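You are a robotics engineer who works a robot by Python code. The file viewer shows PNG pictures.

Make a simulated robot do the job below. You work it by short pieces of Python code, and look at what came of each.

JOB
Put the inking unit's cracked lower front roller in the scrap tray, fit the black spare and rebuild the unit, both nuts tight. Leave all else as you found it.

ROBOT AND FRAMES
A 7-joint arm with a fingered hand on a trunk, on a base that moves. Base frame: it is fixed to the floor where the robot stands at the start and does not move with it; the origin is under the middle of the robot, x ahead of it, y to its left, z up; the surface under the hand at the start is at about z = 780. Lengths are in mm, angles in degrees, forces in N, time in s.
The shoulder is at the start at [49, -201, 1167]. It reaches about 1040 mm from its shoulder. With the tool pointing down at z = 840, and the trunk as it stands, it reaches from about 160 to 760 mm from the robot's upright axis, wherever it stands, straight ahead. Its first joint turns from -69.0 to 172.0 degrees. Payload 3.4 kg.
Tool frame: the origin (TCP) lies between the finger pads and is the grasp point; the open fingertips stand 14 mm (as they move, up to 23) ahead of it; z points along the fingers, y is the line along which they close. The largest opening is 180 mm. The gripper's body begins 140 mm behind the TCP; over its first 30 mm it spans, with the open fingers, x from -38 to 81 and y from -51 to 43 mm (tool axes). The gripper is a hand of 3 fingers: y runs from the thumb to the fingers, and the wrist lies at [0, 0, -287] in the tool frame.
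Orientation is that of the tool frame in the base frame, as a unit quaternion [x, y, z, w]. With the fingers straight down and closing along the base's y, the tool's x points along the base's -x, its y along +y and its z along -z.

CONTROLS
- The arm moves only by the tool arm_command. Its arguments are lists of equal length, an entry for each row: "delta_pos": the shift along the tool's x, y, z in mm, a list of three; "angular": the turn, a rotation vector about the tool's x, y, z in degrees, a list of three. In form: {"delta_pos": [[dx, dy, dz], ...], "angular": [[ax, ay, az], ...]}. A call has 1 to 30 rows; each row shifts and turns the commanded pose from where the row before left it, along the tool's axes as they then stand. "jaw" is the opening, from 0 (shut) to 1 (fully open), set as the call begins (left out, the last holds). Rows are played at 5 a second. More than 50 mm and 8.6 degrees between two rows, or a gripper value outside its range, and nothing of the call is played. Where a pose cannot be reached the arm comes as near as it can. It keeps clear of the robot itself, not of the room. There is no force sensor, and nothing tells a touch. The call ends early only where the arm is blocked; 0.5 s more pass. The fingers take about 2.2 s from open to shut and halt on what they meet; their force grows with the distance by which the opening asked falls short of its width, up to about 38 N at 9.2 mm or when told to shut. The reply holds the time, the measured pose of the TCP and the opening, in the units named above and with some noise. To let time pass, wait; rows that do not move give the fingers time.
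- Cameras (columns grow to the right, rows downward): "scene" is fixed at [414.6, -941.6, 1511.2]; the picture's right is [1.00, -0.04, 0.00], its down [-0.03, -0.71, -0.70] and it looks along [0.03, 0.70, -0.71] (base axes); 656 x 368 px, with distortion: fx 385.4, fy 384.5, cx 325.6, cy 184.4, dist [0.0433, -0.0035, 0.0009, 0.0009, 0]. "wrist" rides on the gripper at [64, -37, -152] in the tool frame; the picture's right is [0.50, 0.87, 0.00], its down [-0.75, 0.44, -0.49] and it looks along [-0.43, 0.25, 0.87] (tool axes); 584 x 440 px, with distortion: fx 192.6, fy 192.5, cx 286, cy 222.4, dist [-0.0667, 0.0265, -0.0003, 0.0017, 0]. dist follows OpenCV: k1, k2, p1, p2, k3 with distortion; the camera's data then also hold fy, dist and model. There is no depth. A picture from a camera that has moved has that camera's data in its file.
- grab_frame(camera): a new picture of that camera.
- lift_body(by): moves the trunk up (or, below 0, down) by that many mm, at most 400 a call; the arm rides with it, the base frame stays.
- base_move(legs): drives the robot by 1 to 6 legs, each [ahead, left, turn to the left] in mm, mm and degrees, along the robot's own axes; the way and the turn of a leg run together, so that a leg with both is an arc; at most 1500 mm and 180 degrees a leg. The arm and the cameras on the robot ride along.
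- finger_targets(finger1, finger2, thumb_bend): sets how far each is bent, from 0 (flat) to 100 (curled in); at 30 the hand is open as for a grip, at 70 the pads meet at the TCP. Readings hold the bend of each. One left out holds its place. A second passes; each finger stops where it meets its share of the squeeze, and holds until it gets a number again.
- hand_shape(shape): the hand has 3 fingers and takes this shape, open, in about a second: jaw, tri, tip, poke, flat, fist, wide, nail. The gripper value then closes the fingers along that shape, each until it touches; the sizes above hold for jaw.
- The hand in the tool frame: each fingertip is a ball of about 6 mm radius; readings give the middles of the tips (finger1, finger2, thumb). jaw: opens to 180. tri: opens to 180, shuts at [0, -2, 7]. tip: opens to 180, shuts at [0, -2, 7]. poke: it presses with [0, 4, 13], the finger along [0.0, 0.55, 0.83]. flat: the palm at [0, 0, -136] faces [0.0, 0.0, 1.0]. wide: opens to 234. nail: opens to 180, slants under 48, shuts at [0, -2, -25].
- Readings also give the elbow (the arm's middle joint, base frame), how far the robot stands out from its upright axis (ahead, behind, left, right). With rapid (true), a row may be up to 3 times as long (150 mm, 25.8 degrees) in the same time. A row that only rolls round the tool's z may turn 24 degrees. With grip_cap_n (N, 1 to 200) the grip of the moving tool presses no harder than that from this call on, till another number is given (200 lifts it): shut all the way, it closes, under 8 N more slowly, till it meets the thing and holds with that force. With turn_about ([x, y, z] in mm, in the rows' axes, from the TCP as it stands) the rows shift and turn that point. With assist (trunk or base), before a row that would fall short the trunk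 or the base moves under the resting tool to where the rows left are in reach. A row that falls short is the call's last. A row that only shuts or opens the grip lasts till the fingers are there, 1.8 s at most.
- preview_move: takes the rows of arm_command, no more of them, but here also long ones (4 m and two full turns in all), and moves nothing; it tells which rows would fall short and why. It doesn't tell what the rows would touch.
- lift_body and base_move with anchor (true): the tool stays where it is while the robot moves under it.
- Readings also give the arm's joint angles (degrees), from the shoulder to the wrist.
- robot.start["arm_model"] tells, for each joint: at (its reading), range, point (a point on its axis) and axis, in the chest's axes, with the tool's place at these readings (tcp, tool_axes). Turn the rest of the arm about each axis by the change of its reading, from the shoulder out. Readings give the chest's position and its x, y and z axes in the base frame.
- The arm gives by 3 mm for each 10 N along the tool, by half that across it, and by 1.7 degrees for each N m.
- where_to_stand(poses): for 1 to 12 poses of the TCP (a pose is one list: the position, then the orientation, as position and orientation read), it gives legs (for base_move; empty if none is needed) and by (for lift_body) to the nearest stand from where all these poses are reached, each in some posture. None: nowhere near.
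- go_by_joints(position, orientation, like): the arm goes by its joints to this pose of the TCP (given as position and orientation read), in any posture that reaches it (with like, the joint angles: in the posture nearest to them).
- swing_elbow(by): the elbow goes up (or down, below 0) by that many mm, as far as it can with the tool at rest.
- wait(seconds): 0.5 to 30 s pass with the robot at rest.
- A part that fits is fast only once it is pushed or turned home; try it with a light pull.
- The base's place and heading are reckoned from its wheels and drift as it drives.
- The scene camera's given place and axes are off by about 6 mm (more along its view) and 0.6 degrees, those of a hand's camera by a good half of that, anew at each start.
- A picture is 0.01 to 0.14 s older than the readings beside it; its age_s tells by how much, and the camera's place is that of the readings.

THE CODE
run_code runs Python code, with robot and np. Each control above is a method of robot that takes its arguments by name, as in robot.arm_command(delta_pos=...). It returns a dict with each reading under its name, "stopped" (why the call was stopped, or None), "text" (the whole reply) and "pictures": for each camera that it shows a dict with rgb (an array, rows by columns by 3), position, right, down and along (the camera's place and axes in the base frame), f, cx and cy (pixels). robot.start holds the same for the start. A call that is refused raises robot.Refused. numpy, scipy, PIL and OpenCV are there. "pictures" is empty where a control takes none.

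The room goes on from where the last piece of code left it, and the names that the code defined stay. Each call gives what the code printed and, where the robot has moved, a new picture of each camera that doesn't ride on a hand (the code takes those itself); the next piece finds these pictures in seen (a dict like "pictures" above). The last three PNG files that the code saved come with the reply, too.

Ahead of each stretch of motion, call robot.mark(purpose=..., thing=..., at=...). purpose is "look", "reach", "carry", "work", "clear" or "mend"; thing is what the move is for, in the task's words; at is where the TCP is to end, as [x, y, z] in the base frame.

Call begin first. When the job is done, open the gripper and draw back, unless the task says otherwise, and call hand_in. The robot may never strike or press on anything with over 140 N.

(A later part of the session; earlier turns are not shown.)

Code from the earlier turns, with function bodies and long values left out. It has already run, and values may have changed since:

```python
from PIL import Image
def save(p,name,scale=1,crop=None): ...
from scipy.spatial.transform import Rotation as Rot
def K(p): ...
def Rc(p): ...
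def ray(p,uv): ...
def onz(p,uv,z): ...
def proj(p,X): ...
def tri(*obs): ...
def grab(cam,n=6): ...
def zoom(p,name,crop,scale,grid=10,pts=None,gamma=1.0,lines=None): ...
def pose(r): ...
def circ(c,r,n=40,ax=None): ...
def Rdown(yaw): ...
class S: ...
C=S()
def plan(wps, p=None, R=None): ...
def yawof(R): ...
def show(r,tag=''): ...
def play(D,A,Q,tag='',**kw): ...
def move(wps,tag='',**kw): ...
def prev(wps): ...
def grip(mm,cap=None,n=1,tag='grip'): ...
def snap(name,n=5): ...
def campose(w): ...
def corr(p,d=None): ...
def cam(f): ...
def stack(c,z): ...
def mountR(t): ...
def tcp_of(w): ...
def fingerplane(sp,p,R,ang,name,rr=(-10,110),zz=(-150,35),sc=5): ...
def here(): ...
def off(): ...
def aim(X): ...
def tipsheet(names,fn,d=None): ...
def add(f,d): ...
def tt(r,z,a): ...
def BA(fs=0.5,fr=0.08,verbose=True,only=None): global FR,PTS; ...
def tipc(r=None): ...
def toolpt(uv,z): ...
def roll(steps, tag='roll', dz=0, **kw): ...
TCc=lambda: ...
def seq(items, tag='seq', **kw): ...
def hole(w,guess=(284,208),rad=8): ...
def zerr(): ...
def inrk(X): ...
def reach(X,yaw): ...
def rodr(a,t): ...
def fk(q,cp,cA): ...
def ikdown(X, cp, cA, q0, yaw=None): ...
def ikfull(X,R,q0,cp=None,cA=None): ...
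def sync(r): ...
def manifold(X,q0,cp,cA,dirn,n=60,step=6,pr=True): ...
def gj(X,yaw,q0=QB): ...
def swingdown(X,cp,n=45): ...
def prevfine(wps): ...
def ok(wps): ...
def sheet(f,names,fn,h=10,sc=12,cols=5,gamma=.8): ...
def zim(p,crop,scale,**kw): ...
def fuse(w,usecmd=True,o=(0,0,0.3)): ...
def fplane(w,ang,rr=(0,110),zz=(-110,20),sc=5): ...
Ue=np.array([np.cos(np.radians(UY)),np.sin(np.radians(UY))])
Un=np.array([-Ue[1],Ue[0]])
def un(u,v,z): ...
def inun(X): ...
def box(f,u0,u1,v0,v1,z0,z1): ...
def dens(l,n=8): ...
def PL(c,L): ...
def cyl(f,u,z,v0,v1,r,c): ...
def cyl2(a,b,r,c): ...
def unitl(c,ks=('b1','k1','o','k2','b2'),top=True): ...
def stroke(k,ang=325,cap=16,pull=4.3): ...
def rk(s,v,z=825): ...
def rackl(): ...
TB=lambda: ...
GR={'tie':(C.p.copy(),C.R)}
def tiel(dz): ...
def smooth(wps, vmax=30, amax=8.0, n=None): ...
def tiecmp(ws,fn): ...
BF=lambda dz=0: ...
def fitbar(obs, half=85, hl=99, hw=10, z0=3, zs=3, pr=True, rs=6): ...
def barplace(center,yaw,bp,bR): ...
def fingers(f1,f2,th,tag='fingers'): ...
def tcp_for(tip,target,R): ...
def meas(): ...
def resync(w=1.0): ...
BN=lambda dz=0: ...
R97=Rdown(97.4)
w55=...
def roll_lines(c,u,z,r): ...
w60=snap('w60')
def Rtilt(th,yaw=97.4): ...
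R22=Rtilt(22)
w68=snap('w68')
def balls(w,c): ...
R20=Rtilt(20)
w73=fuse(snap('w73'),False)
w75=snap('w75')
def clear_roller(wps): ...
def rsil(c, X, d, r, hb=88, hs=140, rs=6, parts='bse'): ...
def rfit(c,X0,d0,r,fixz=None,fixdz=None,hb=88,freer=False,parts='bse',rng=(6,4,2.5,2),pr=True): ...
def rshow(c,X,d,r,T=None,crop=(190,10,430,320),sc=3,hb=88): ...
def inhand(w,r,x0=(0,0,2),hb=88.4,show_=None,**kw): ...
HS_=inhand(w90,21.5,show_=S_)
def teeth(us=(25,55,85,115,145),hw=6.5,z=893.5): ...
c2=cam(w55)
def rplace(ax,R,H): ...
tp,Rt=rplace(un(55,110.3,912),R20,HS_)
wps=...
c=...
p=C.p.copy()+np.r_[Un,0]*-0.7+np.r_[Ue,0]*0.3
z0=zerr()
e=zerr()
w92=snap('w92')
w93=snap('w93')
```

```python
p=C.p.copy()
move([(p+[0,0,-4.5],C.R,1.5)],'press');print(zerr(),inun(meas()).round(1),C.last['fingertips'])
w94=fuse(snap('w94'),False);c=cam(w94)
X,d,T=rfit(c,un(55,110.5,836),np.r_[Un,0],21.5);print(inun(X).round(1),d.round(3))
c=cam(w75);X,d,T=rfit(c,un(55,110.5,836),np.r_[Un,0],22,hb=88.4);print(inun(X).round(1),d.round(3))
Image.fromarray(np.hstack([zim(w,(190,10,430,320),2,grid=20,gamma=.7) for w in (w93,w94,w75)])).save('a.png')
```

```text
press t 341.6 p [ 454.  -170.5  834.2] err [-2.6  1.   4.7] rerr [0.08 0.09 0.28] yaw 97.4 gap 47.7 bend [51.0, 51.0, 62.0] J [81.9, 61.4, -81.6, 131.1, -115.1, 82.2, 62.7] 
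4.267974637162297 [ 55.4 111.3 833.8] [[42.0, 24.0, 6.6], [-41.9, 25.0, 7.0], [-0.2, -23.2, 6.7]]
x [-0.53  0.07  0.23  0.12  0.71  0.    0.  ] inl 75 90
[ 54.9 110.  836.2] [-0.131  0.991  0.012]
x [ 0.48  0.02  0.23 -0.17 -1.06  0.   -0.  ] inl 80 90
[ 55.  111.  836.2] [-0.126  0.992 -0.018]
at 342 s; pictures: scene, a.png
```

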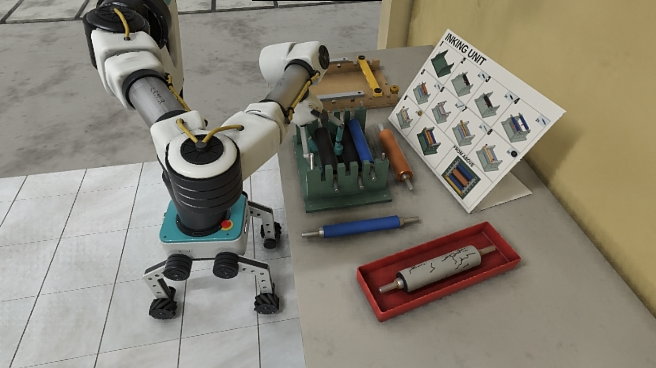

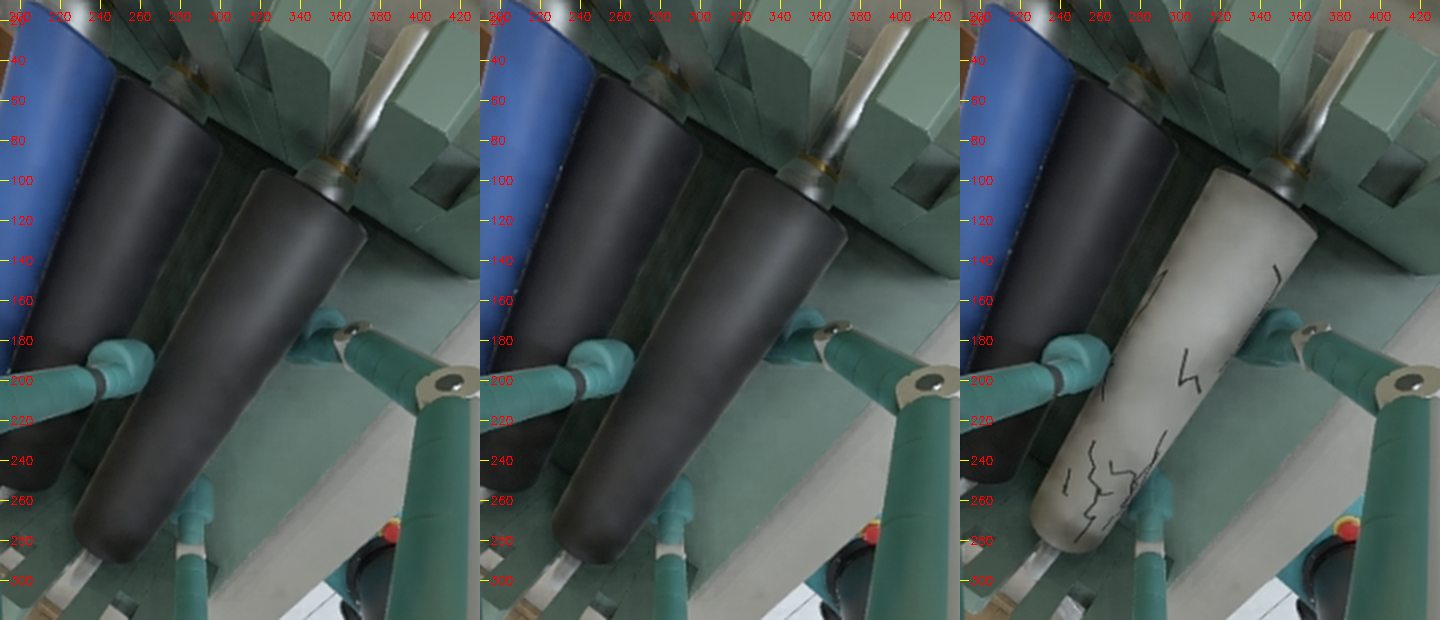

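```python
p=C.p.copy()
move([(p+[0,0,4.2],C.R,5)],'ease')
robot.mark(purpose='clear',thing='black spare roller',at=list(map(float,C.p+C.R.apply([0,0,-50]))))
fingers(46,46,59.5)
w95=snap('w95')
B1=un(96.7,-114.2,796.2);R7=Rdown(7.3)
robot.mark(purpose='reach',thing='front blue roller',at=list(map(float,B1+[0,0,4])))
p=C.p.copy()
move([(p+C.R.apply([0,0,-12]),C.R,6)],'out')
wps=smooth([(p+C.R.apply([0,0,-48]),C.R),(un(55,105,940),Rtilt(15,95)),(un(88,40,960),Rtilt(5,70)),(un(95,-70,950),Rdown(22)),(un(99,-114.5,885),R7),(B1+[3,0,42],R7)],vmax=38)
if ok(wps):
    move(wps,'to blue');w96=fuse(snap('w96'),False);c=cam(w96)
    X,d,T=rfit(c,B1,R7.apply([1,0,0]),14.7,fixdz=0,fixz=796.2,hb=88.4,freer=True);print(inun(X).round(1),np.degrees(np.arctan2(-d[1],-d[0])),R7.inv().apply(X-meas()).round(1),off().round(1))
    Image.fromarray(rshow(c,X,d,14.7,crop=(150,10,470,330))).save('a.png')
```

```text
ease t 342.1 p [ 453.9 -170.6  834.7] err [-2.7  0.9  1. ] rerr [0.08 0.26 0.19] yaw 97.3 gap 48.1 bend [51.0, 51.0, 62.0] J [81.9, 61.4, -81.4, 131.1, -114.8, 82.4, 62.7] 
fingers t 343.4 p [ 454.  -171.1  834.8] err [-2.6  0.4  1.1] rerr [0.18 0.17 0.13] yaw 97.2 gap 66.8 bend [46.0, 46.0, 57.0] J [81.9, 61.4, -81.4, 131.0, -114.8, 82.3, 62.6] 
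   tips [[51.1, 29.4, 8.1], [-52.6, 30.4, 6.9], [0.2, -33.0, 5.6]]
out t 344.6 p [ 450.2 -172.5  846.8] err [-2.3 -0.5  1.8] rerr [0.01 0.18 0.18] yaw 97.3 gap 65.8 bend [46.0, 46.0, 59.0] J [82.8, 61.8, -80.5, 131.9, -113.4, 83.4, 62.7] 
19 every row is in reach

to blue t 348.8 p [ 524.6 -388.8  840.7] err [-2.2  0.2  2.5] rerr [0.23 0.01 0.38] yaw 7.7 gap 65.8 bend [46.0, 46.0, 59.0] J [82.3, 69.9, -78.3, 93.1, -94.7, 89.5, 105.1] 
x [ 1.27  0.48 -0.    0.14 -0.   -0.01  0.26] inl 83 90
[  95.4 -114.7  796.2] 7.436814153337166 [ 2.  -0.9 44.4] [-2.5  0.8  2.3]
at 349 s; pictures: scene, a.png
```

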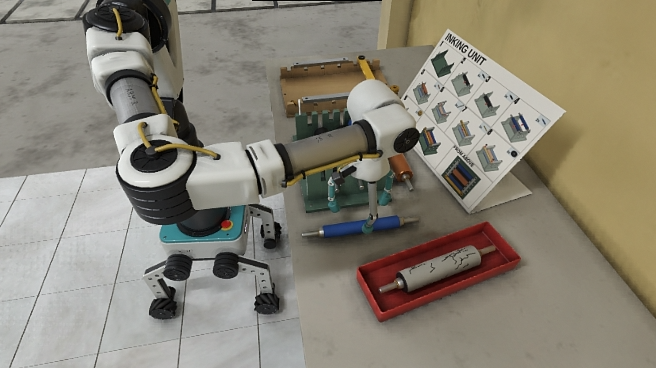

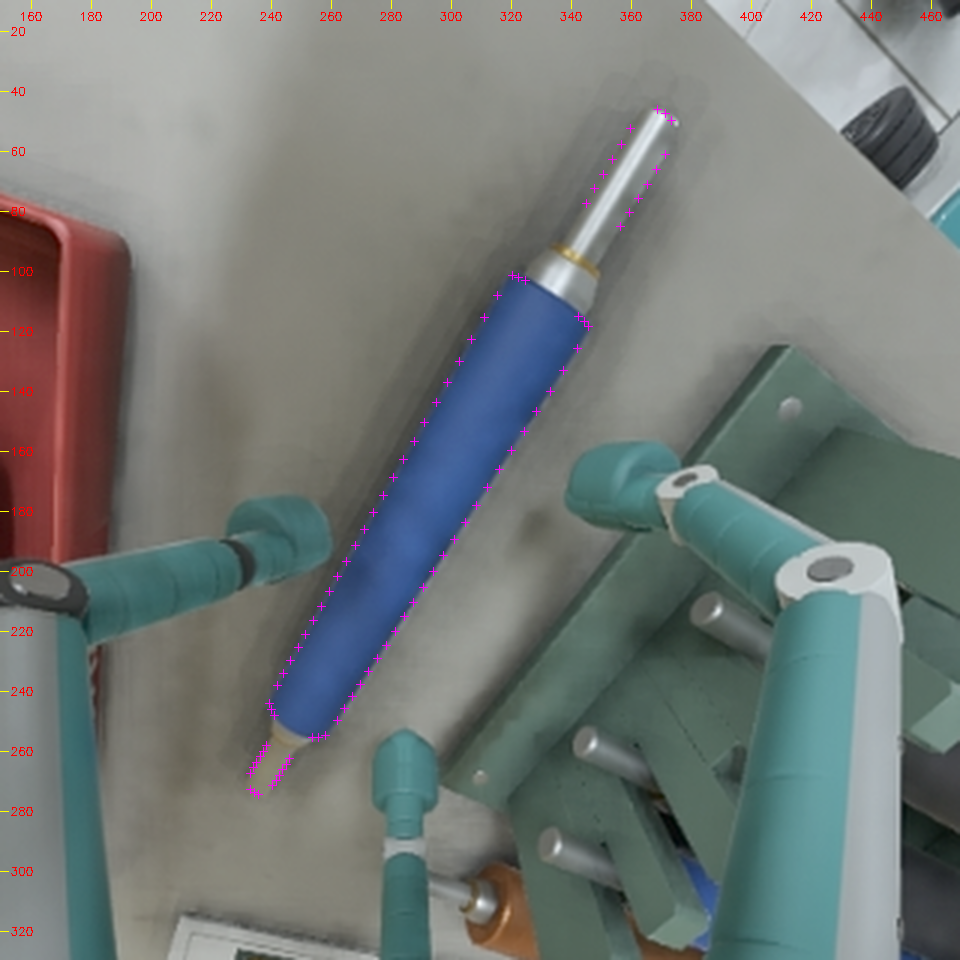

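```python
d=R7.inv().apply(X-meas());tg=C.p+R7.apply([d[0],d[1],0])
move([(np.r_[tg[:2],810],R7,12),(np.r_[tg[:2],800],R7,4)],'down',grip_cap_n=30)
print(R7.inv().apply(X-meas()).round(1),zerr())
fingers(57.5,57.5,82);print(R7.inv().apply(X-meas()).round(1))
robot.mark(purpose='carry',thing='front blue roller',at=list(map(float,GR['b1'][2])))
p=C.p.copy()
move([(p+[0,0,8],R7,4),(p+[0,0,30],R7,8)],'lift');print(C.last['fingertips'])
w97=snap('w97');S_=[];HB=inhand(w97,14.7,x0=(0,0,4),show_=S_);H0=inhand(w68,14.7,x0=(1,2,4),show_=S_)
pp,RR=tcp_of(fuse(w68,False));print('old seat',inun(pp+RR.apply(H0[0])).round(1))
Image.fromarray(np.hstack(S_)).save('a.png')
```

```text
down t 350.5 p [ 523.1 -390.8  800.3] err [-1.9 -0.7  0.3] rerr [0.23 0.01 0.38] yaw 7.7 gap 65.8 bend [46.0, 46.0, 59.0] J [78.6, 69.8, -79.3, 92.3, -96.2, 85.0, 104.7] 
[0.2 1.1 4.1] 0.28742720430648205
fingers t 352.2 p [ 522.2 -390.5  800.2] err [-2.8 -0.4  0.2] rerr [ 0.12 -0.11  0.38] yaw 7.7 gap 35.0 bend [54.0, 54.0, 65.0] J [78.6, 69.8, -79.3, 92.5, -96.3, 84.8, 104.7] 
   tips [[34.5, 25.4, 9.5], [-35.5, 24.9, 9.0], [-0.3, -10.0, 3.0]]
[0.2 1.  4.3]
lift t 354.4 p [ 524.7 -389.3  831.4] err [-0.3  0.8  1.4] rerr [ 0.12 -0.11  0.27] yaw 7.6 gap 35.0 bend [54.0, 54.0, 65.0] J [82.4, 70.1, -79.8, 93.2, -94.8, 88.1, 105.2] 
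[[34.0, 25.9, 9.6], [-35.5, 24.9, 9.0], [0.5, -10.9, 3.3]]
x [-0.08 -3.13  3.78  2.51  3.12  0.    0.  ] inl 70 90
in hand [-0.1  3.1  0.2] yaw -2.51 pitch -3.11
x [ 0.28  0.41 -1.18 -0.06 -0.18  0.   -0.  ] inl 71 90
in hand [1.3 1.6 5.2] yaw 0.06 pitch 0.18
old seat [ 25.  109.8 859.7]
at 354 s; pictures: scene, a.png
```

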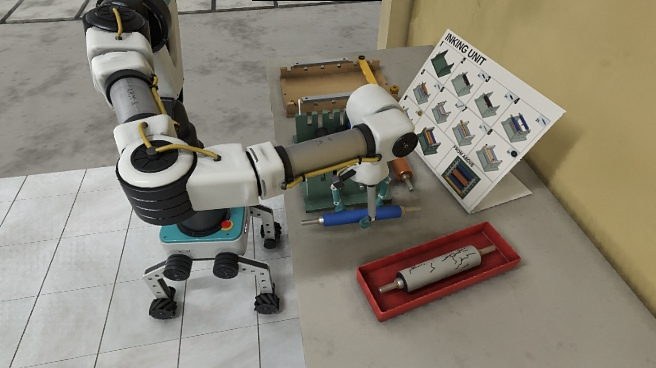

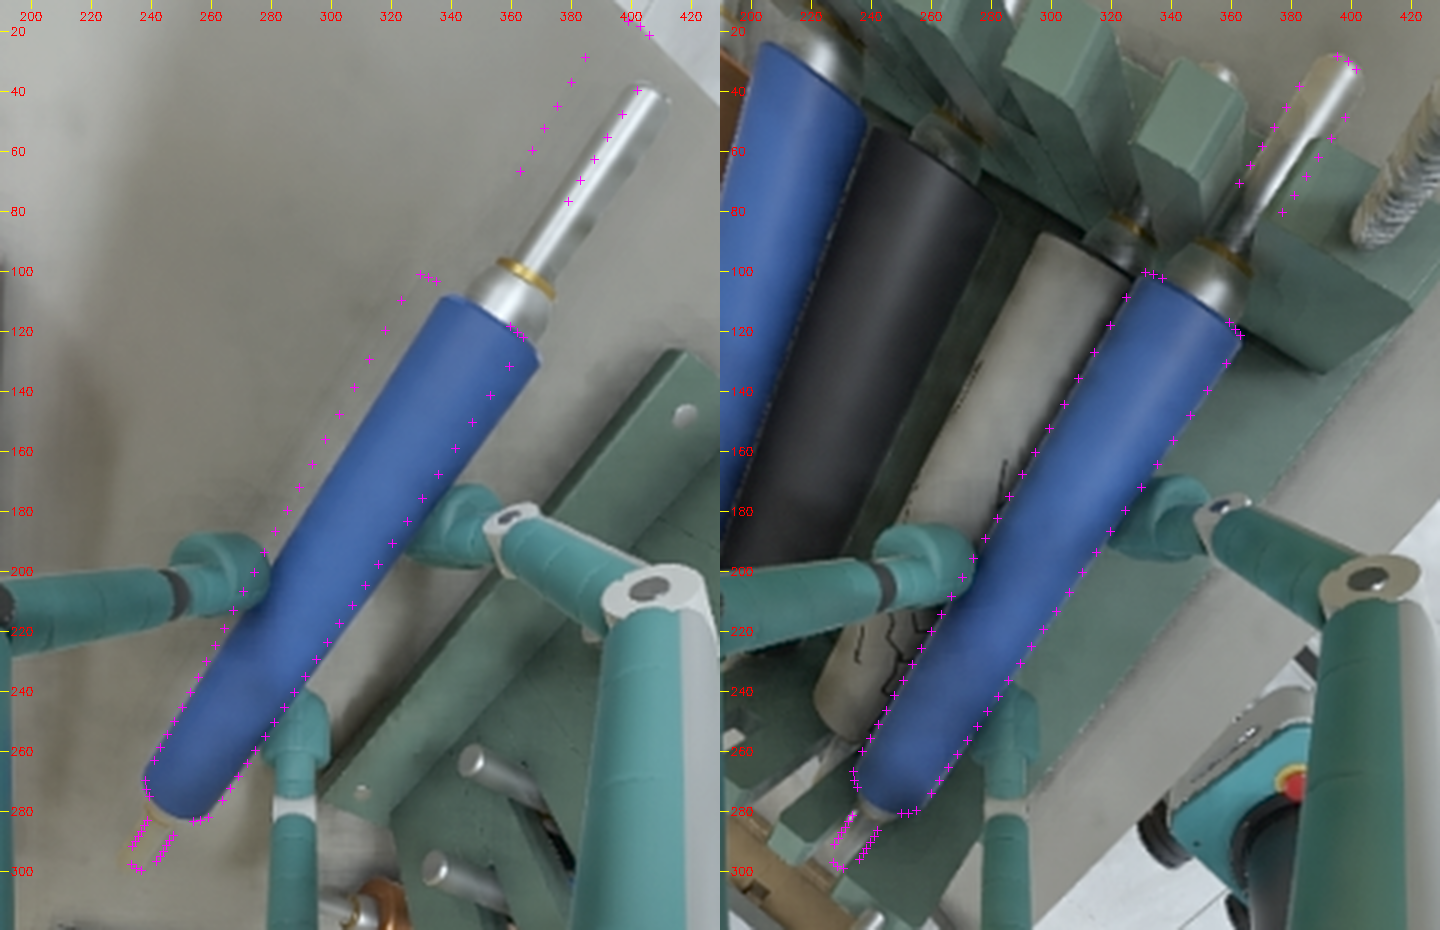

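```python
S_=[];HB=inhand(w97,14.7,x0=(0,8,4.5),show_=S_)
tp,Rt=rplace(un(25,110,911),R22,HB)
p=C.p.copy()
wps=smooth([(un(98,-113,905),R7),(un(97,-75,957),Rdown(22)),(un(80,50,970),Rtilt(5,72)),(un(48,110,957),Rtilt(19)),(tp+[2.5,0,12],Rt),(tp+[2.5,0,0],Rt)],n=29)
print(max(np.linalg.norm(np.diff([w[0] for w in wps],axis=0),axis=1)),max(np.degrees((wps[i][1].inv()*wps[i+1][1]).magnitude()) for i in range(len(wps)-1)));clear_roller(wps)
if abs(HB[0][1]-8)<2.5 and ok(wps):
    move(wps,'carry');print(C.last['fingertips'],inun(meas()).round(1),off().round(1))
    w98=fuse(snap('w98'),False);c=cam(w98)
    H=inhand(w98,14.7,x0=HB[0],show_=S_);pp,RR=tcp_of(w98)
    for t in(-110,110): print(inun(pp+RR.apply(H[0]+H[1]*t)).round(1))
    S_.append(zim(c,(190,10,430,320),3,grid=20,gamma=.7,lines=PL(c,teeth(hw=9))))
Image.fromarray(np.hstack(S_)).save('a.png')
```

```text
x [-0.01  0.82 -0.15 -0.98  0.28 -0.   -0.  ] inl 85 90
in hand [-0.   7.2  4.7] yaw 0.98 pitch -0.28
24.285931067739725 6.923526828125933
[(115, None), (115, None), (115, None), (115, None), (115, None), (114, None), (113, None), (115, None), (111, None), (102, None), (96, 956.0), (89, 959.0), (81, 961.0), (74, 962.0), (68, 963.0), (63, 963.0), (59, 964.0), (58, 963.0), (56, 962.0), (54, 960.0), (52, 958.0), (52, 957.0), (52, 955.0), (45, 949.0), (35, 937.0), (32, 927.0), (32, 920.0), (32, 916.0), (32, 914.0)]
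29 every row is in reach

carry t 360.5 p [ 429.  -175.4  919.5] err [-2.2 -0.2  1.5] rerr [0.26 0.38 0.18] yaw 98.5 gap 35.0 bend [54.0, 54.0, 65.0] J [89.1, 63.7, -74.5, 136.8, -104.5, 89.4, 63.1] 
[[34.0, 25.9, 9.6], [-35.5, 24.9, 9.0], [0.5, -10.7, 2.2]] [ 29.7 110.1 919.6] [-3.2  0.3  1.7]
x [ 0.11  0.44  0.93 -1.01  0.08  0.   -0.  ] inl 73 90
in hand [0.1 6.7 3.7] yaw 1.01 pitch -0.08
[ 24.6 219.9 914. ]
[ 2.510e+01 -1.000e-01  9.133e+02]
at 360 s; pictures: scene
```

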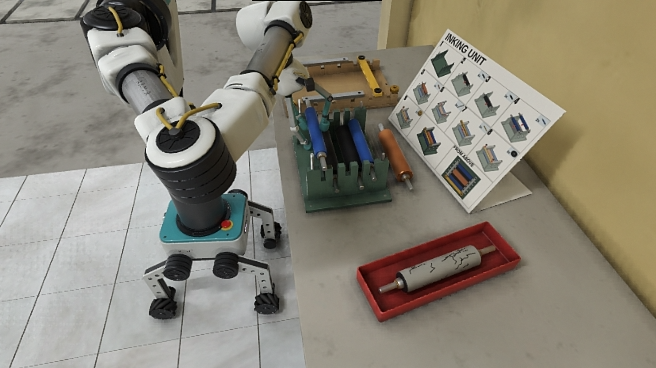

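```python
robot.mark(purpose='work',thing='front blue roller',at=list(map(float,un(29.7,110,865.5))))
p=C.p.copy();z0=zerr()
move([(np.r_[p[:2],906],C.R,6),(np.r_[p[:2],891],C.R,3)],'enter');e=zerr();print(z0,e,inun(meas()).round(1),C.last['fingertips'])
if e<z0+2.2:
    move([(np.r_[p[:2],870],C.R,6),(np.r_[p[:2],861],C.R,2)],'down');print(zerr(),inun(meas()).round(1),C.last['fingertips'])
w99=fuse(snap('w99'),False);S_=[]
H=inhand(w99,14.7,x0=H[0],show_=S_);pp,RR=tcp_of(w99)
for t in(-110,110): print(inun(pp+RR.apply(H[0]+H[1]*t)).round(1))
Image.fromarray(np.hstack(S_+[zim(w68,(190,10,430,320),3,grid=20,gamma=.7)])).save('a.png')
```

```text
enter t 362.4 p [ 428.6 -177.4  891.7] err [-2.6 -2.2  0.7] rerr [0.17 0.45 0.17] yaw 98.5 gap 34.7 bend [54.0, 54.0, 65.0] J [85.9, 64.2, -76.2, 137.2, -108.7, 87.2, 63.3] 
1.6066165873411364 1.0478181701120093 [ 29.9 108.6 892. ] [[34.0, 25.9, 9.6], [-35.5, 24.9, 9.0], [0.5, -10.7, 2.2]]
down t 364.4 p [ 429.4 -175.9  866.3] err [-1.8 -0.7  5.3] rerr [0.27 0.22 0.18] yaw 98.5 gap 34.5 bend [54.0, 54.0, 64.0] J [85.0, 64.4, -79.8, 137.4, -112.4, 84.5, 64.2] 
5.251406781246828 [ 30.  109.2 866.3] [[32.8, 26.2, 9.2], [-33.3, 23.7, 9.6], [0.5, -10.7, 2.2]]
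x [-0.26  0.93  1.93 -1.43 -0.44  0.   -0.  ] inl 80 90
in hand [-0.2  5.8  1.8] yaw 1.43 pitch 0.44
[ 25.4 219.2 864.2]
[ 2.510e+01 -7.000e-01  8.607e+02]
at 364 s; pictures: scene, a.png
```

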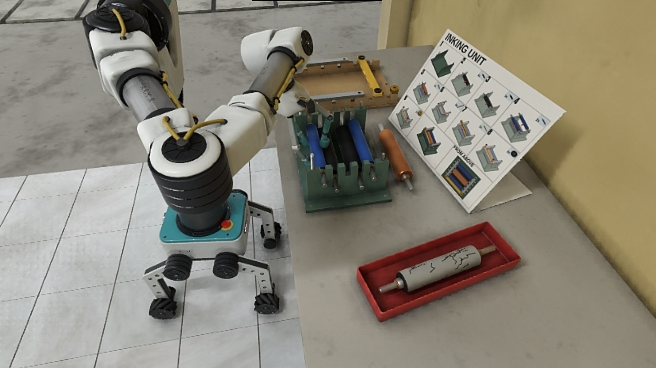

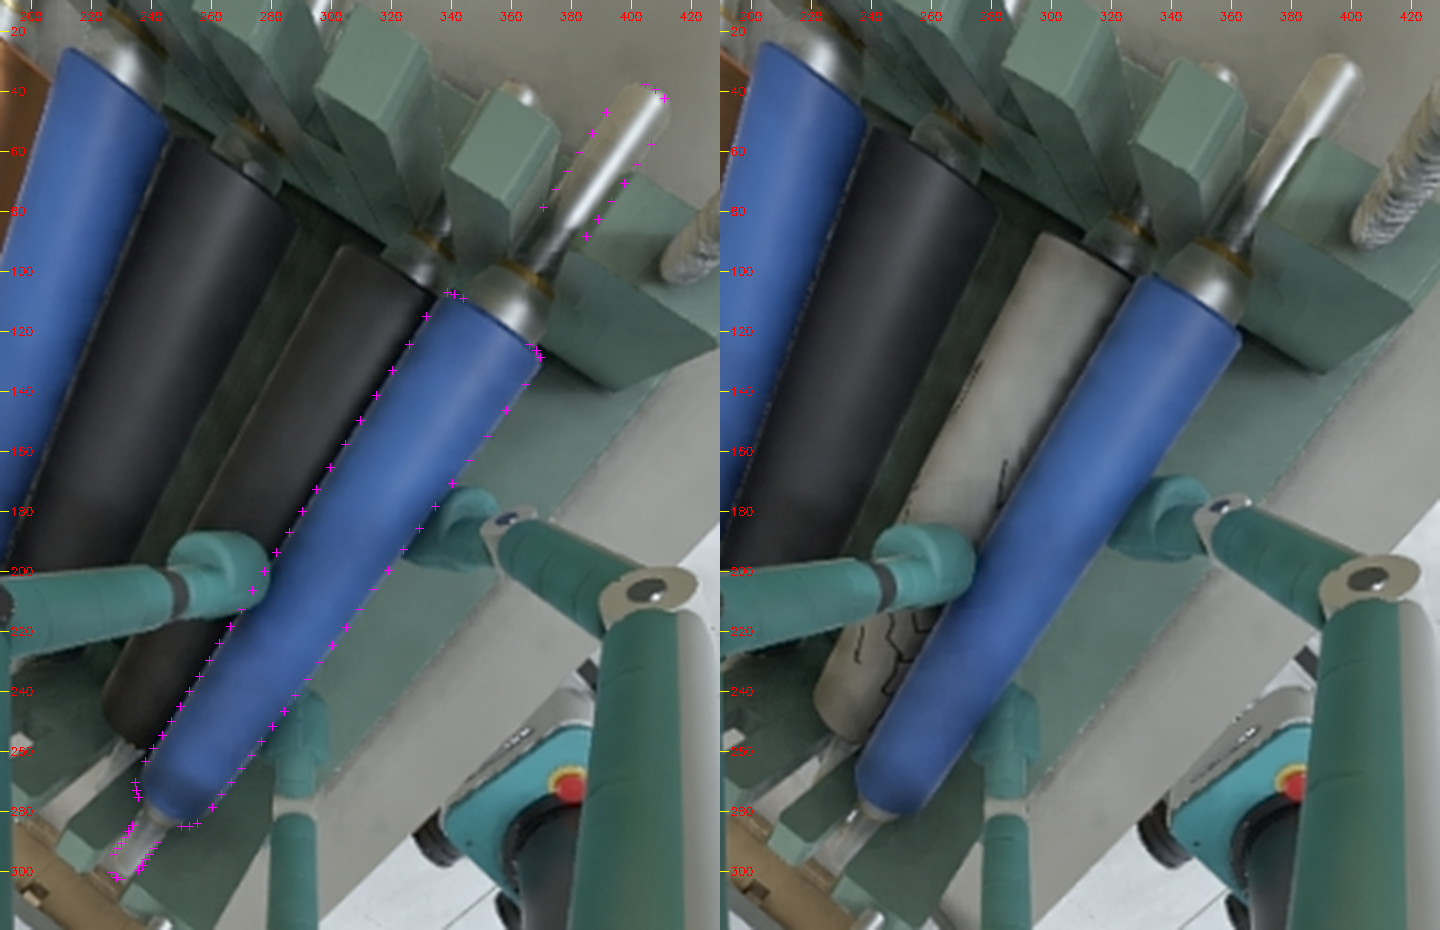

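```python
p=C.p.copy()
move([(p+[0,0,4],C.R,5)],'ease')
robot.mark(purpose='clear',thing='front blue roller',at=list(map(float,C.p+C.R.apply([0,0,-50]))))
fingers(42,42,58)
w100=fuse(snap('w100'),False);c=cam(w100)
X,d,T=rfit(c,un(25,110,860),np.r_[Un,0],14.7,hb=88.4,rng=(3,2,1.5));print(inun(X).round(1),d.round(3));i1=rshow(c,X,d,14.7)
O1=un(245.2,112.3,803.1);RO=Rdown(98.2)
robot.mark(purpose='reach',thing='orange roller',at=list(map(float,O1+[0,0,2.5])))
p=C.p.copy()
wps=smooth([(p+C.R.apply([0,0,-45]),C.R),(un(70,110,935),Rtilt(17)),(un(190,111,925),Rtilt(4)),(O1+[2.5,0,70],RO),(O1+[2.5,0,45],RO)],vmax=35)
if ok(wps):
    move(wps,'to orange');w101=fuse(snap('w101'),False);c=cam(w101)
    X,d,T=rfit(c,O1,RO.apply([1,0,0]),21.65,fixdz=0,fixz=803.1,hb=88.4,freer=True);print(inun(X).round(1),np.degrees(np.arctan2(-d[1],-d[0])),RO.inv().apply(X-meas()).round(1),off().round(1))
    Image.fromarray(np.hstack([i1,rshow(c,X,d,21.65)])).save('a.png')
```

```text
ease t 365.1 p [ 429.1 -176.1  866.6] err [-2.1 -0.9  1.6] rerr [0.26 0.38 0.18] yaw 98.5 gap 34.4 bend [54.0, 54.0, 64.0] J [85.1, 64.3, -79.7, 137.3, -112.2, 84.7, 64.1] 
fingers t 366.3 p [ 429.  -175.1  867.7] err [-2.2  0.1  2.7] rerr [0.34 0.31 0.2 ] yaw 98.5 gap 77.5 bend [42.0, 42.0, 57.0] J [85.1, 64.4, -79.6, 137.2, -112.2, 84.6, 64.0] 
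   tips [[59.6, 35.6, 6.8], [-60.1, 35.0, 6.7], [0.0, -35.8, 7.4]]
x [-0.45 -0.46  1.49  0.01  0.61  0.   -0.  ] inl 78 90
[ 25.5 109.5 861.5] [-0.129  0.992  0.011]
13 every row is in reach

to orange t 369.4 p [ 641.4 -145.7  848.8] err [-3.  -0.4  0.7] rerr [0.06 0.25 0.24] yaw 98.4 gap 78.0 bend [42.0, 42.0, 57.0] J [87.4, 34.1, -80.3, 73.5, -98.0, 93.1, 30.2] 
x [ 0.88  0.08  0.    0.05 -0.    0.07 -0.23] inl 82 90
[245.3 111.4 803.1] 98.25103707335622 [ 0.5 -0.5 46.2] [-2.7 -0.4  1.6]
at 369 s; pictures: scene, a.png
```

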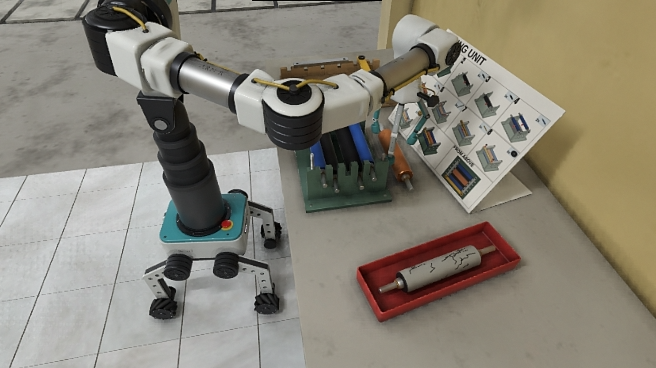

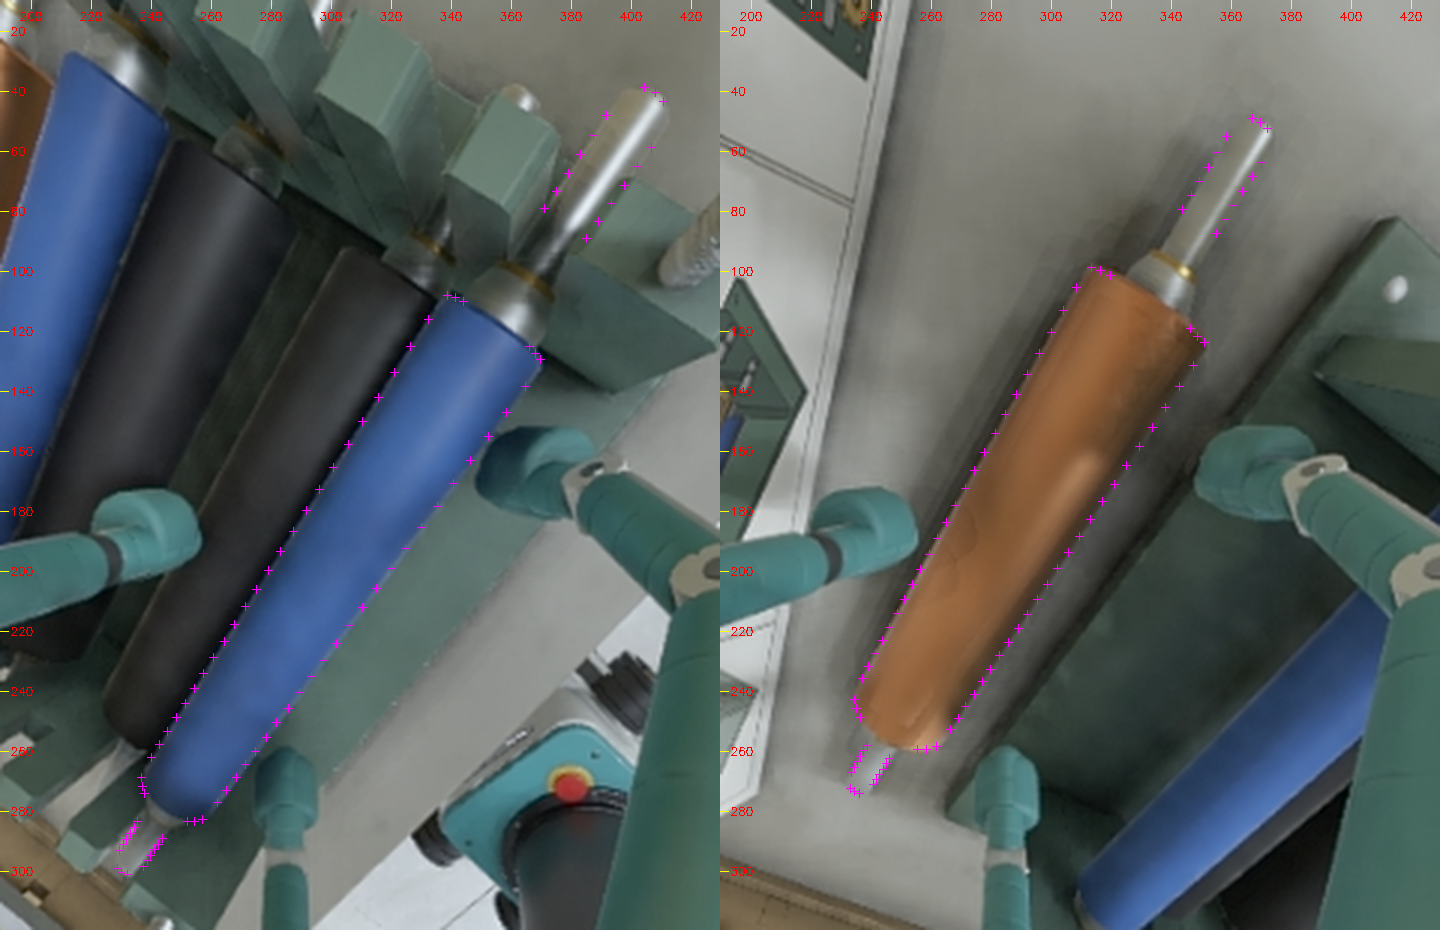

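```python
d=RO.inv().apply(X-meas());tg=C.p+RO.apply([d[0],d[1],0])
move([(np.r_[tg[:2],816],RO,12),(np.r_[tg[:2],805.3],RO,4)],'down',grip_cap_n=28)
print(RO.inv().apply(X-meas()).round(1),zerr())
fingers(52,52,80);print(RO.inv().apply(X-meas()).round(1))
robot.mark(purpose='carry',thing='orange roller',at=list(map(float,GR['o'][2])))
p=C.p.copy()
move([(p+[0,0,8],RO,4),(p+[0,0,30],RO,8)],'lift');print(C.last['fingertips'])
T_=np.array(C.last['fingertips']);yc=(T_[:2,1].mean()+T_[2,1])/2
w102=snap('w102');S_=[];HO=inhand(w102,21.65,x0=(0,yc,3),show_=S_);H0=inhand(w60,21.65,x0=(0,-1,2.5),show_=S_)
pp,RR=tcp_of(fuse(w60,False));print('old seat',inun(pp+RR.apply(H0[0])).round(1))
Image.fromarray(np.hstack(S_)).save('a.png')
```

```text
down t 371.1 p [ 641.5 -146.5  806.3] err [-3.4 -0.8  1. ] rerr [0.14 0.33 0.15] yaw 98.4 gap 78.0 bend [42.0, 42.0, 57.0] J [84.2, 33.9, -81.2, 72.5, -99.8, 89.5, 29.6] 
[-0.7 -0.3  3.4] 1.2313208920958232
fingers t 372.1 p [ 641.1 -147.3  805.3] err [-3.8 -1.6  0. ] rerr [0.06 0.25 0.15] yaw 98.4 gap 50.6 bend [50.0, 50.0, 62.0] J [84.1, 33.9, -81.3, 72.6, -99.8, 89.5, 29.6] 
   tips [[43.2, 28.0, 7.7], [-42.9, 27.8, 8.3], [0.1, -21.0, 6.4]]
[-1.1 -1.2  2.4]
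lift t 373.7 p [ 642.2 -145.4  836.4] err [-2.7  0.3  1.1] rerr [0.06 0.25 0.15] yaw 98.4 gap 50.6 bend [51.0, 51.0, 62.0] J [87.0, 34.1, -81.6, 73.3, -97.9, 91.5, 30.2] 
[[43.0, 26.0, 8.2], [-42.3, 25.8, 8.4], [-0.2, -24.0, 6.7]]
x [-1.17  0.59  1.08 -0.01  0.92  0.   -0.  ] inl 84 90
in hand [-1.2  0.4  1.9] yaw 0.01 pitch -0.92
x [-0.16  0.57 -1.75  0.23 -0.11  0.   -0.  ] inl 65 90
in hand [-0.2 -1.6  4.2] yaw -0.23 pitch 0.11
old seat [ 85.2 110.  867.8]
at 374 s; pictures: scene, a.png
```

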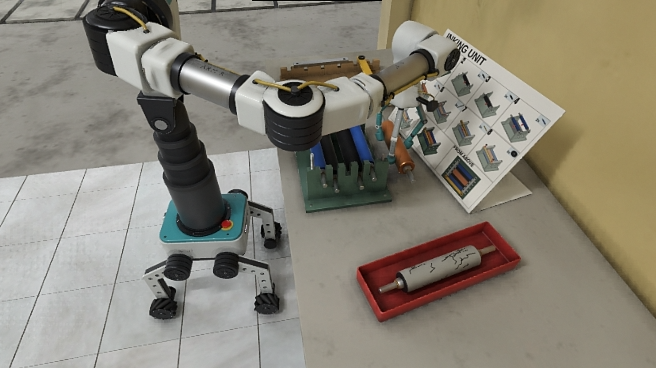

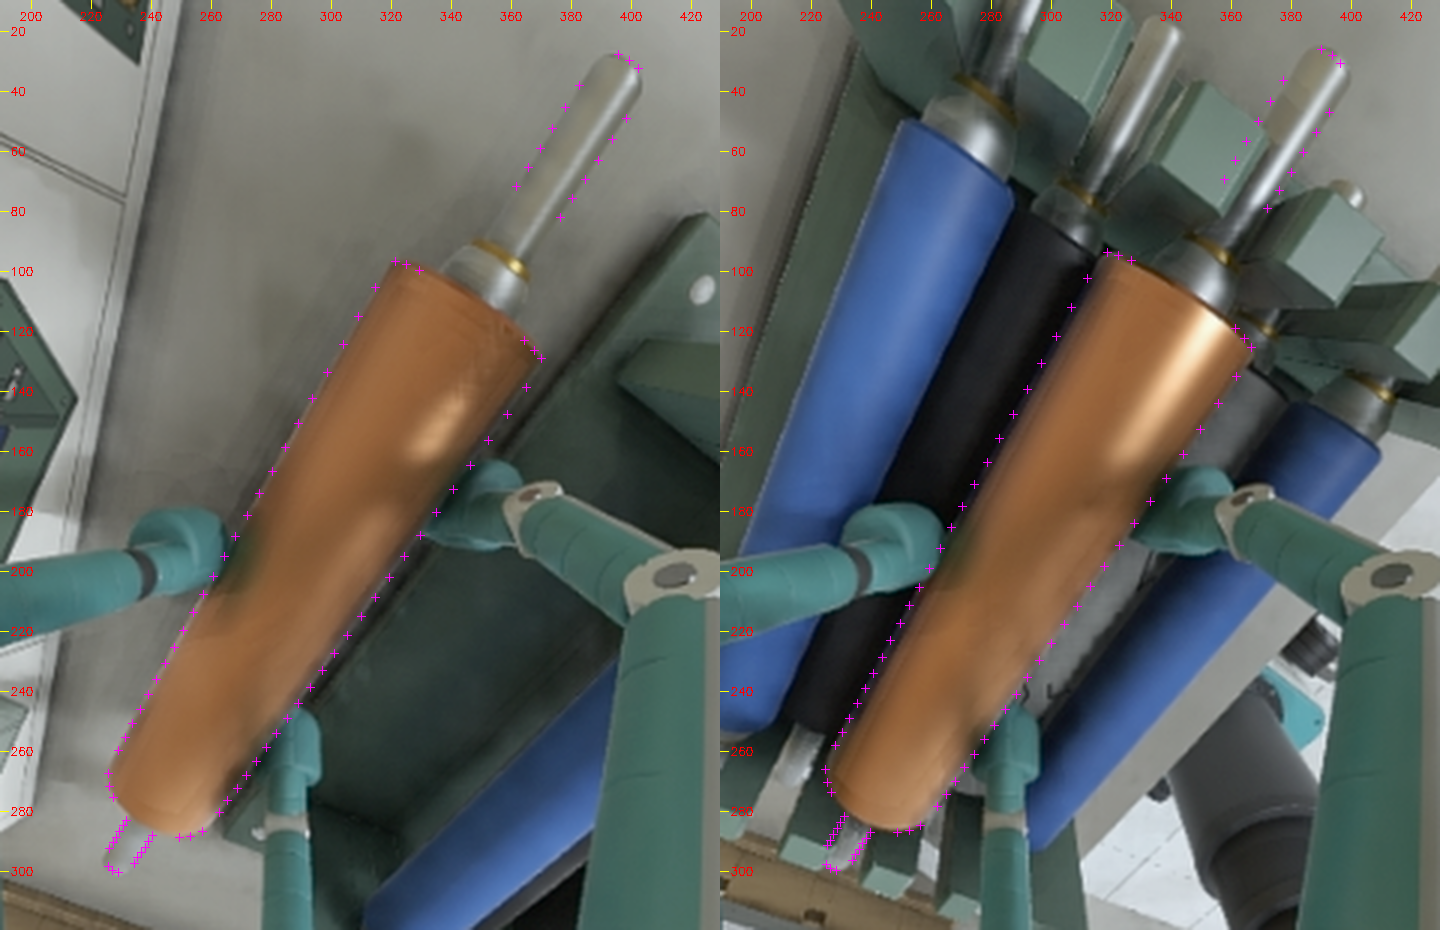

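```python
tp,Rt=rplace(un(85,110,911),R97,HO)
wps=smooth([(un(244,109,905),Rt),(un(200,109,940),Rt),(un(108,109,937),Rt),(tp+[2.7,0,8],Rt),(tp+[2.7,0,-1],Rt)],n=22)
if ok(wps):
    move(wps,'carry');print(C.last['fingertips'],inun(meas()).round(1),off().round(1))
    w103=fuse(snap('w103'),False);c=cam(w103);S_=[]
    H=inhand(w103,21.65,x0=HO[0],show_=S_);pp,RR=tcp_of(w103)
    for t in(-110,110): print(inun(pp+RR.apply(H[0]+H[1]*t)).round(1))
    S_.append(zim(c,(190,10,430,320),3,grid=20,gamma=.7,lines=PL(c,teeth(hw=9))))
    Image.fromarray(np.hstack(S_)).save('a.png')
```

```text
22 every row is in reach

carry t 378.5 p [ 484.2 -168.2  914.4] err [-2.3  1.1  2.5] rerr [0.15 0.17 0.46] yaw 97.9 gap 49.9 bend [51.0, 51.0, 62.0] J [90.1, 50.2, -77.8, 107.6, -90.9, 98.8, 49.1] 
[[42.0, 25.0, 8.1], [-42.6, 24.8, 7.2], [-0.2, -24.0, 6.7]] [ 85.9 110.2 913.8] [-2.4  1.9  1.3]
x [ 0.83  0.98  1.61 -0.54 -1.3   0.   -0.  ] inl 79 90
in hand [-0.3 -0.6  0.3] yaw 0.54 pitch 1.30
[ 86.6 220.6 916.4]
[8.640e+01 6.000e-01 9.107e+02]
at 379 s; pictures: scene, a.png
```

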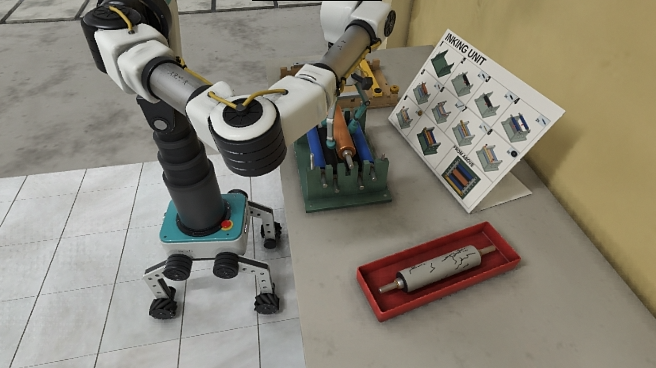

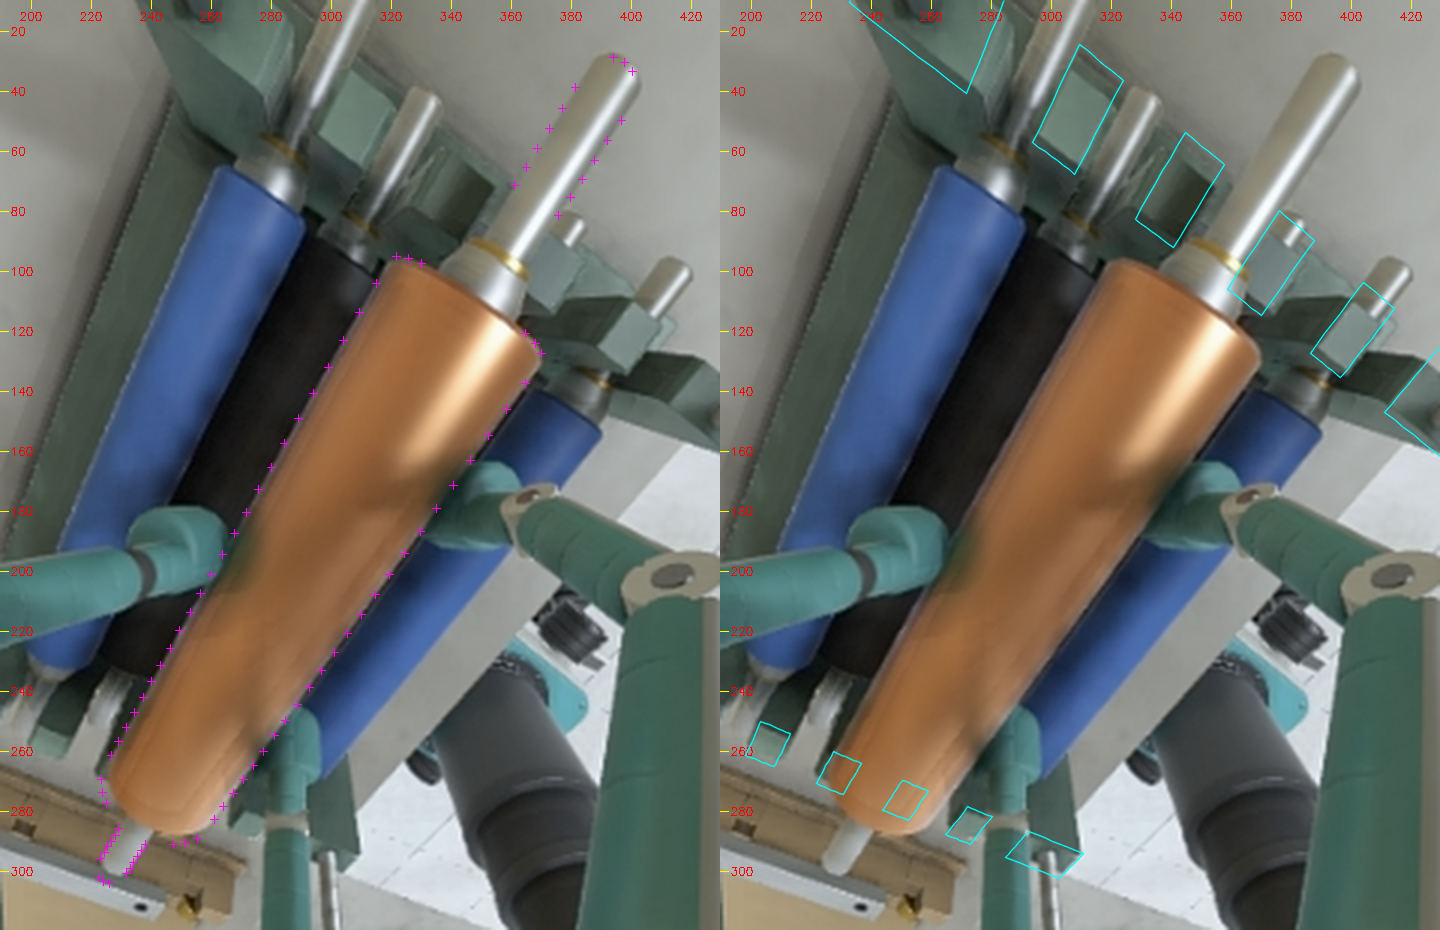

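```python
robot.mark(purpose='work',thing='orange roller',at=list(map(float,un(85,109,870.5))))
p=C.p.copy()+np.r_[Un,0]*-1.2+np.r_[Ue,0]*-0.7;z0=zerr()
move([(np.r_[p[:2],902],C.R,6),(np.r_[p[:2],887],C.R,3)],'enter');e=zerr();print(z0,e,inun(meas()).round(1),C.last['fingertips'])
if e<z0+2.2:
    move([(np.r_[p[:2],874],C.R,5),(np.r_[p[:2],866],C.R,2)],'down');print(zerr(),inun(meas()).round(1),C.last['fingertips'])
w104=fuse(snap('w104'),False)
Image.fromarray(np.hstack([zim(w,(190,10,430,320),3,grid=20,gamma=.7) for w in (w104,w60)])).save('a.png')
```

```text
enter t 380.3 p [ 484.2 -171.4  886.8] err [-1.8 -0.8 -0.2] rerr [-0.01  0.16  0.46] yaw 97.9 gap 47.2 bend [52.0, 51.0, 62.0] J [87.8, 50.9, -78.8, 108.0, -93.2, 96.8, 48.6] 
1.9085037403355045 -0.20445688927520678 [ 85.5 106.6 886.8] [[40.0, 23.8, 7.3], [-42.6, 24.8, 7.2], [0.3, -24.9, 7.7]]
down t 381.9 p [ 481.7 -170.1  869.7] err [-4.3  0.5  3.7] rerr [0.38 0.43 0.55] yaw 98.0 gap 35.9 bend [56.0, 54.0, 63.0] J [86.0, 51.2, -79.3, 107.9, -94.4, 95.0, 48.1] 
4.0720630104053726 [ 83.2 107.5 870.1] [[33.9, 17.5, 6.7], [-36.4, 21.1, 7.0], [-0.6, -19.7, 5.2]]
at 382 s; pictures: scene, a.png
```

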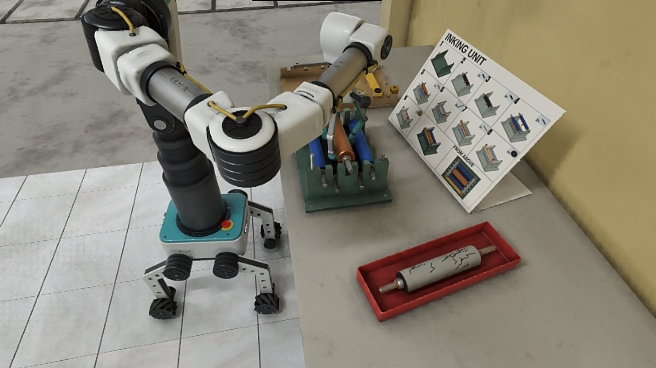

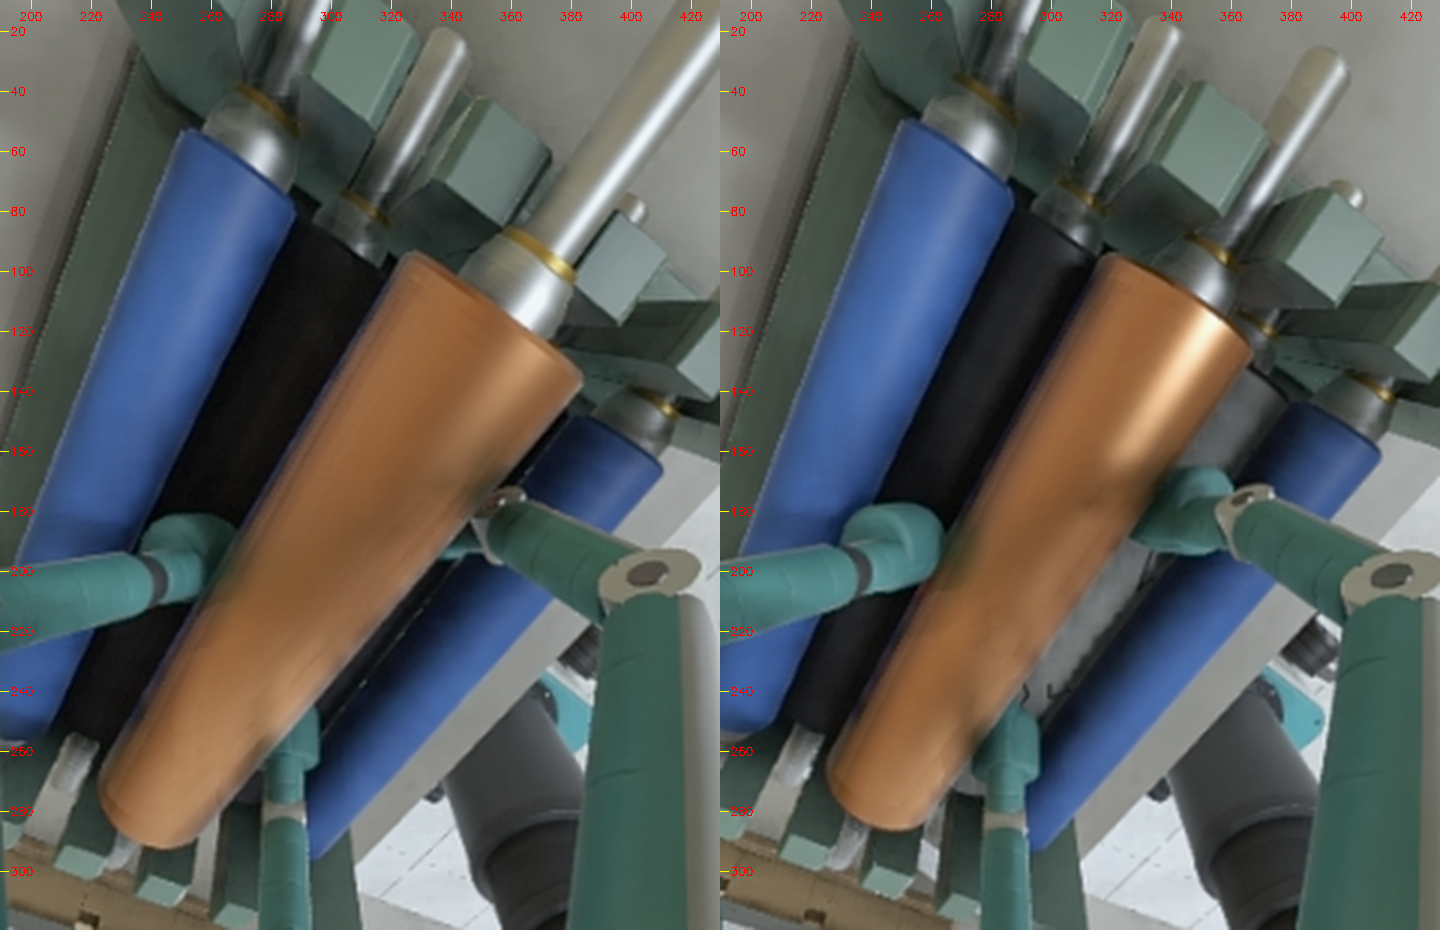

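```python
robot.mark(purpose='mend',thing='orange roller',at=list(map(float,un(84.5,111.5,872))))
p=C.p.copy()
move([(p+[0,0,5],C.R,3),(p+np.r_[Un,0]*4+[0,0,5],C.R,2)],'shift');print(zerr(),inun(meas()).round(1),C.last['fingertips'])
w105=fuse(snap('w105'),False);s19=grab('scene',6)
Image.fromarray(np.hstack([zim(w,(190,10,430,320),3,grid=20,gamma=.7) for w in (w104,w105)])).save('a.png')
zoom(s19,'b.png',(290,100,410,220),8,grid=20)
```

```text
shift t 383.1 p [ 482.5 -168.3  871.4] err [-3.  -1.7  0.4] rerr [0.23 0.26 0.46] yaw 97.9 gap 35.5 bend [56.0, 55.0, 63.0] J [86.2, 50.7, -79.2, 108.3, -94.4, 95.4, 48.9] 
0.20922058733958693 [ 84.3 110.1 871.2] [[33.9, 17.4, 6.3], [-36.0, 19.7, 6.3], [-0.6, -19.7, 5.2]]
at 383 s; pictures: scene, a.png, b.png
```

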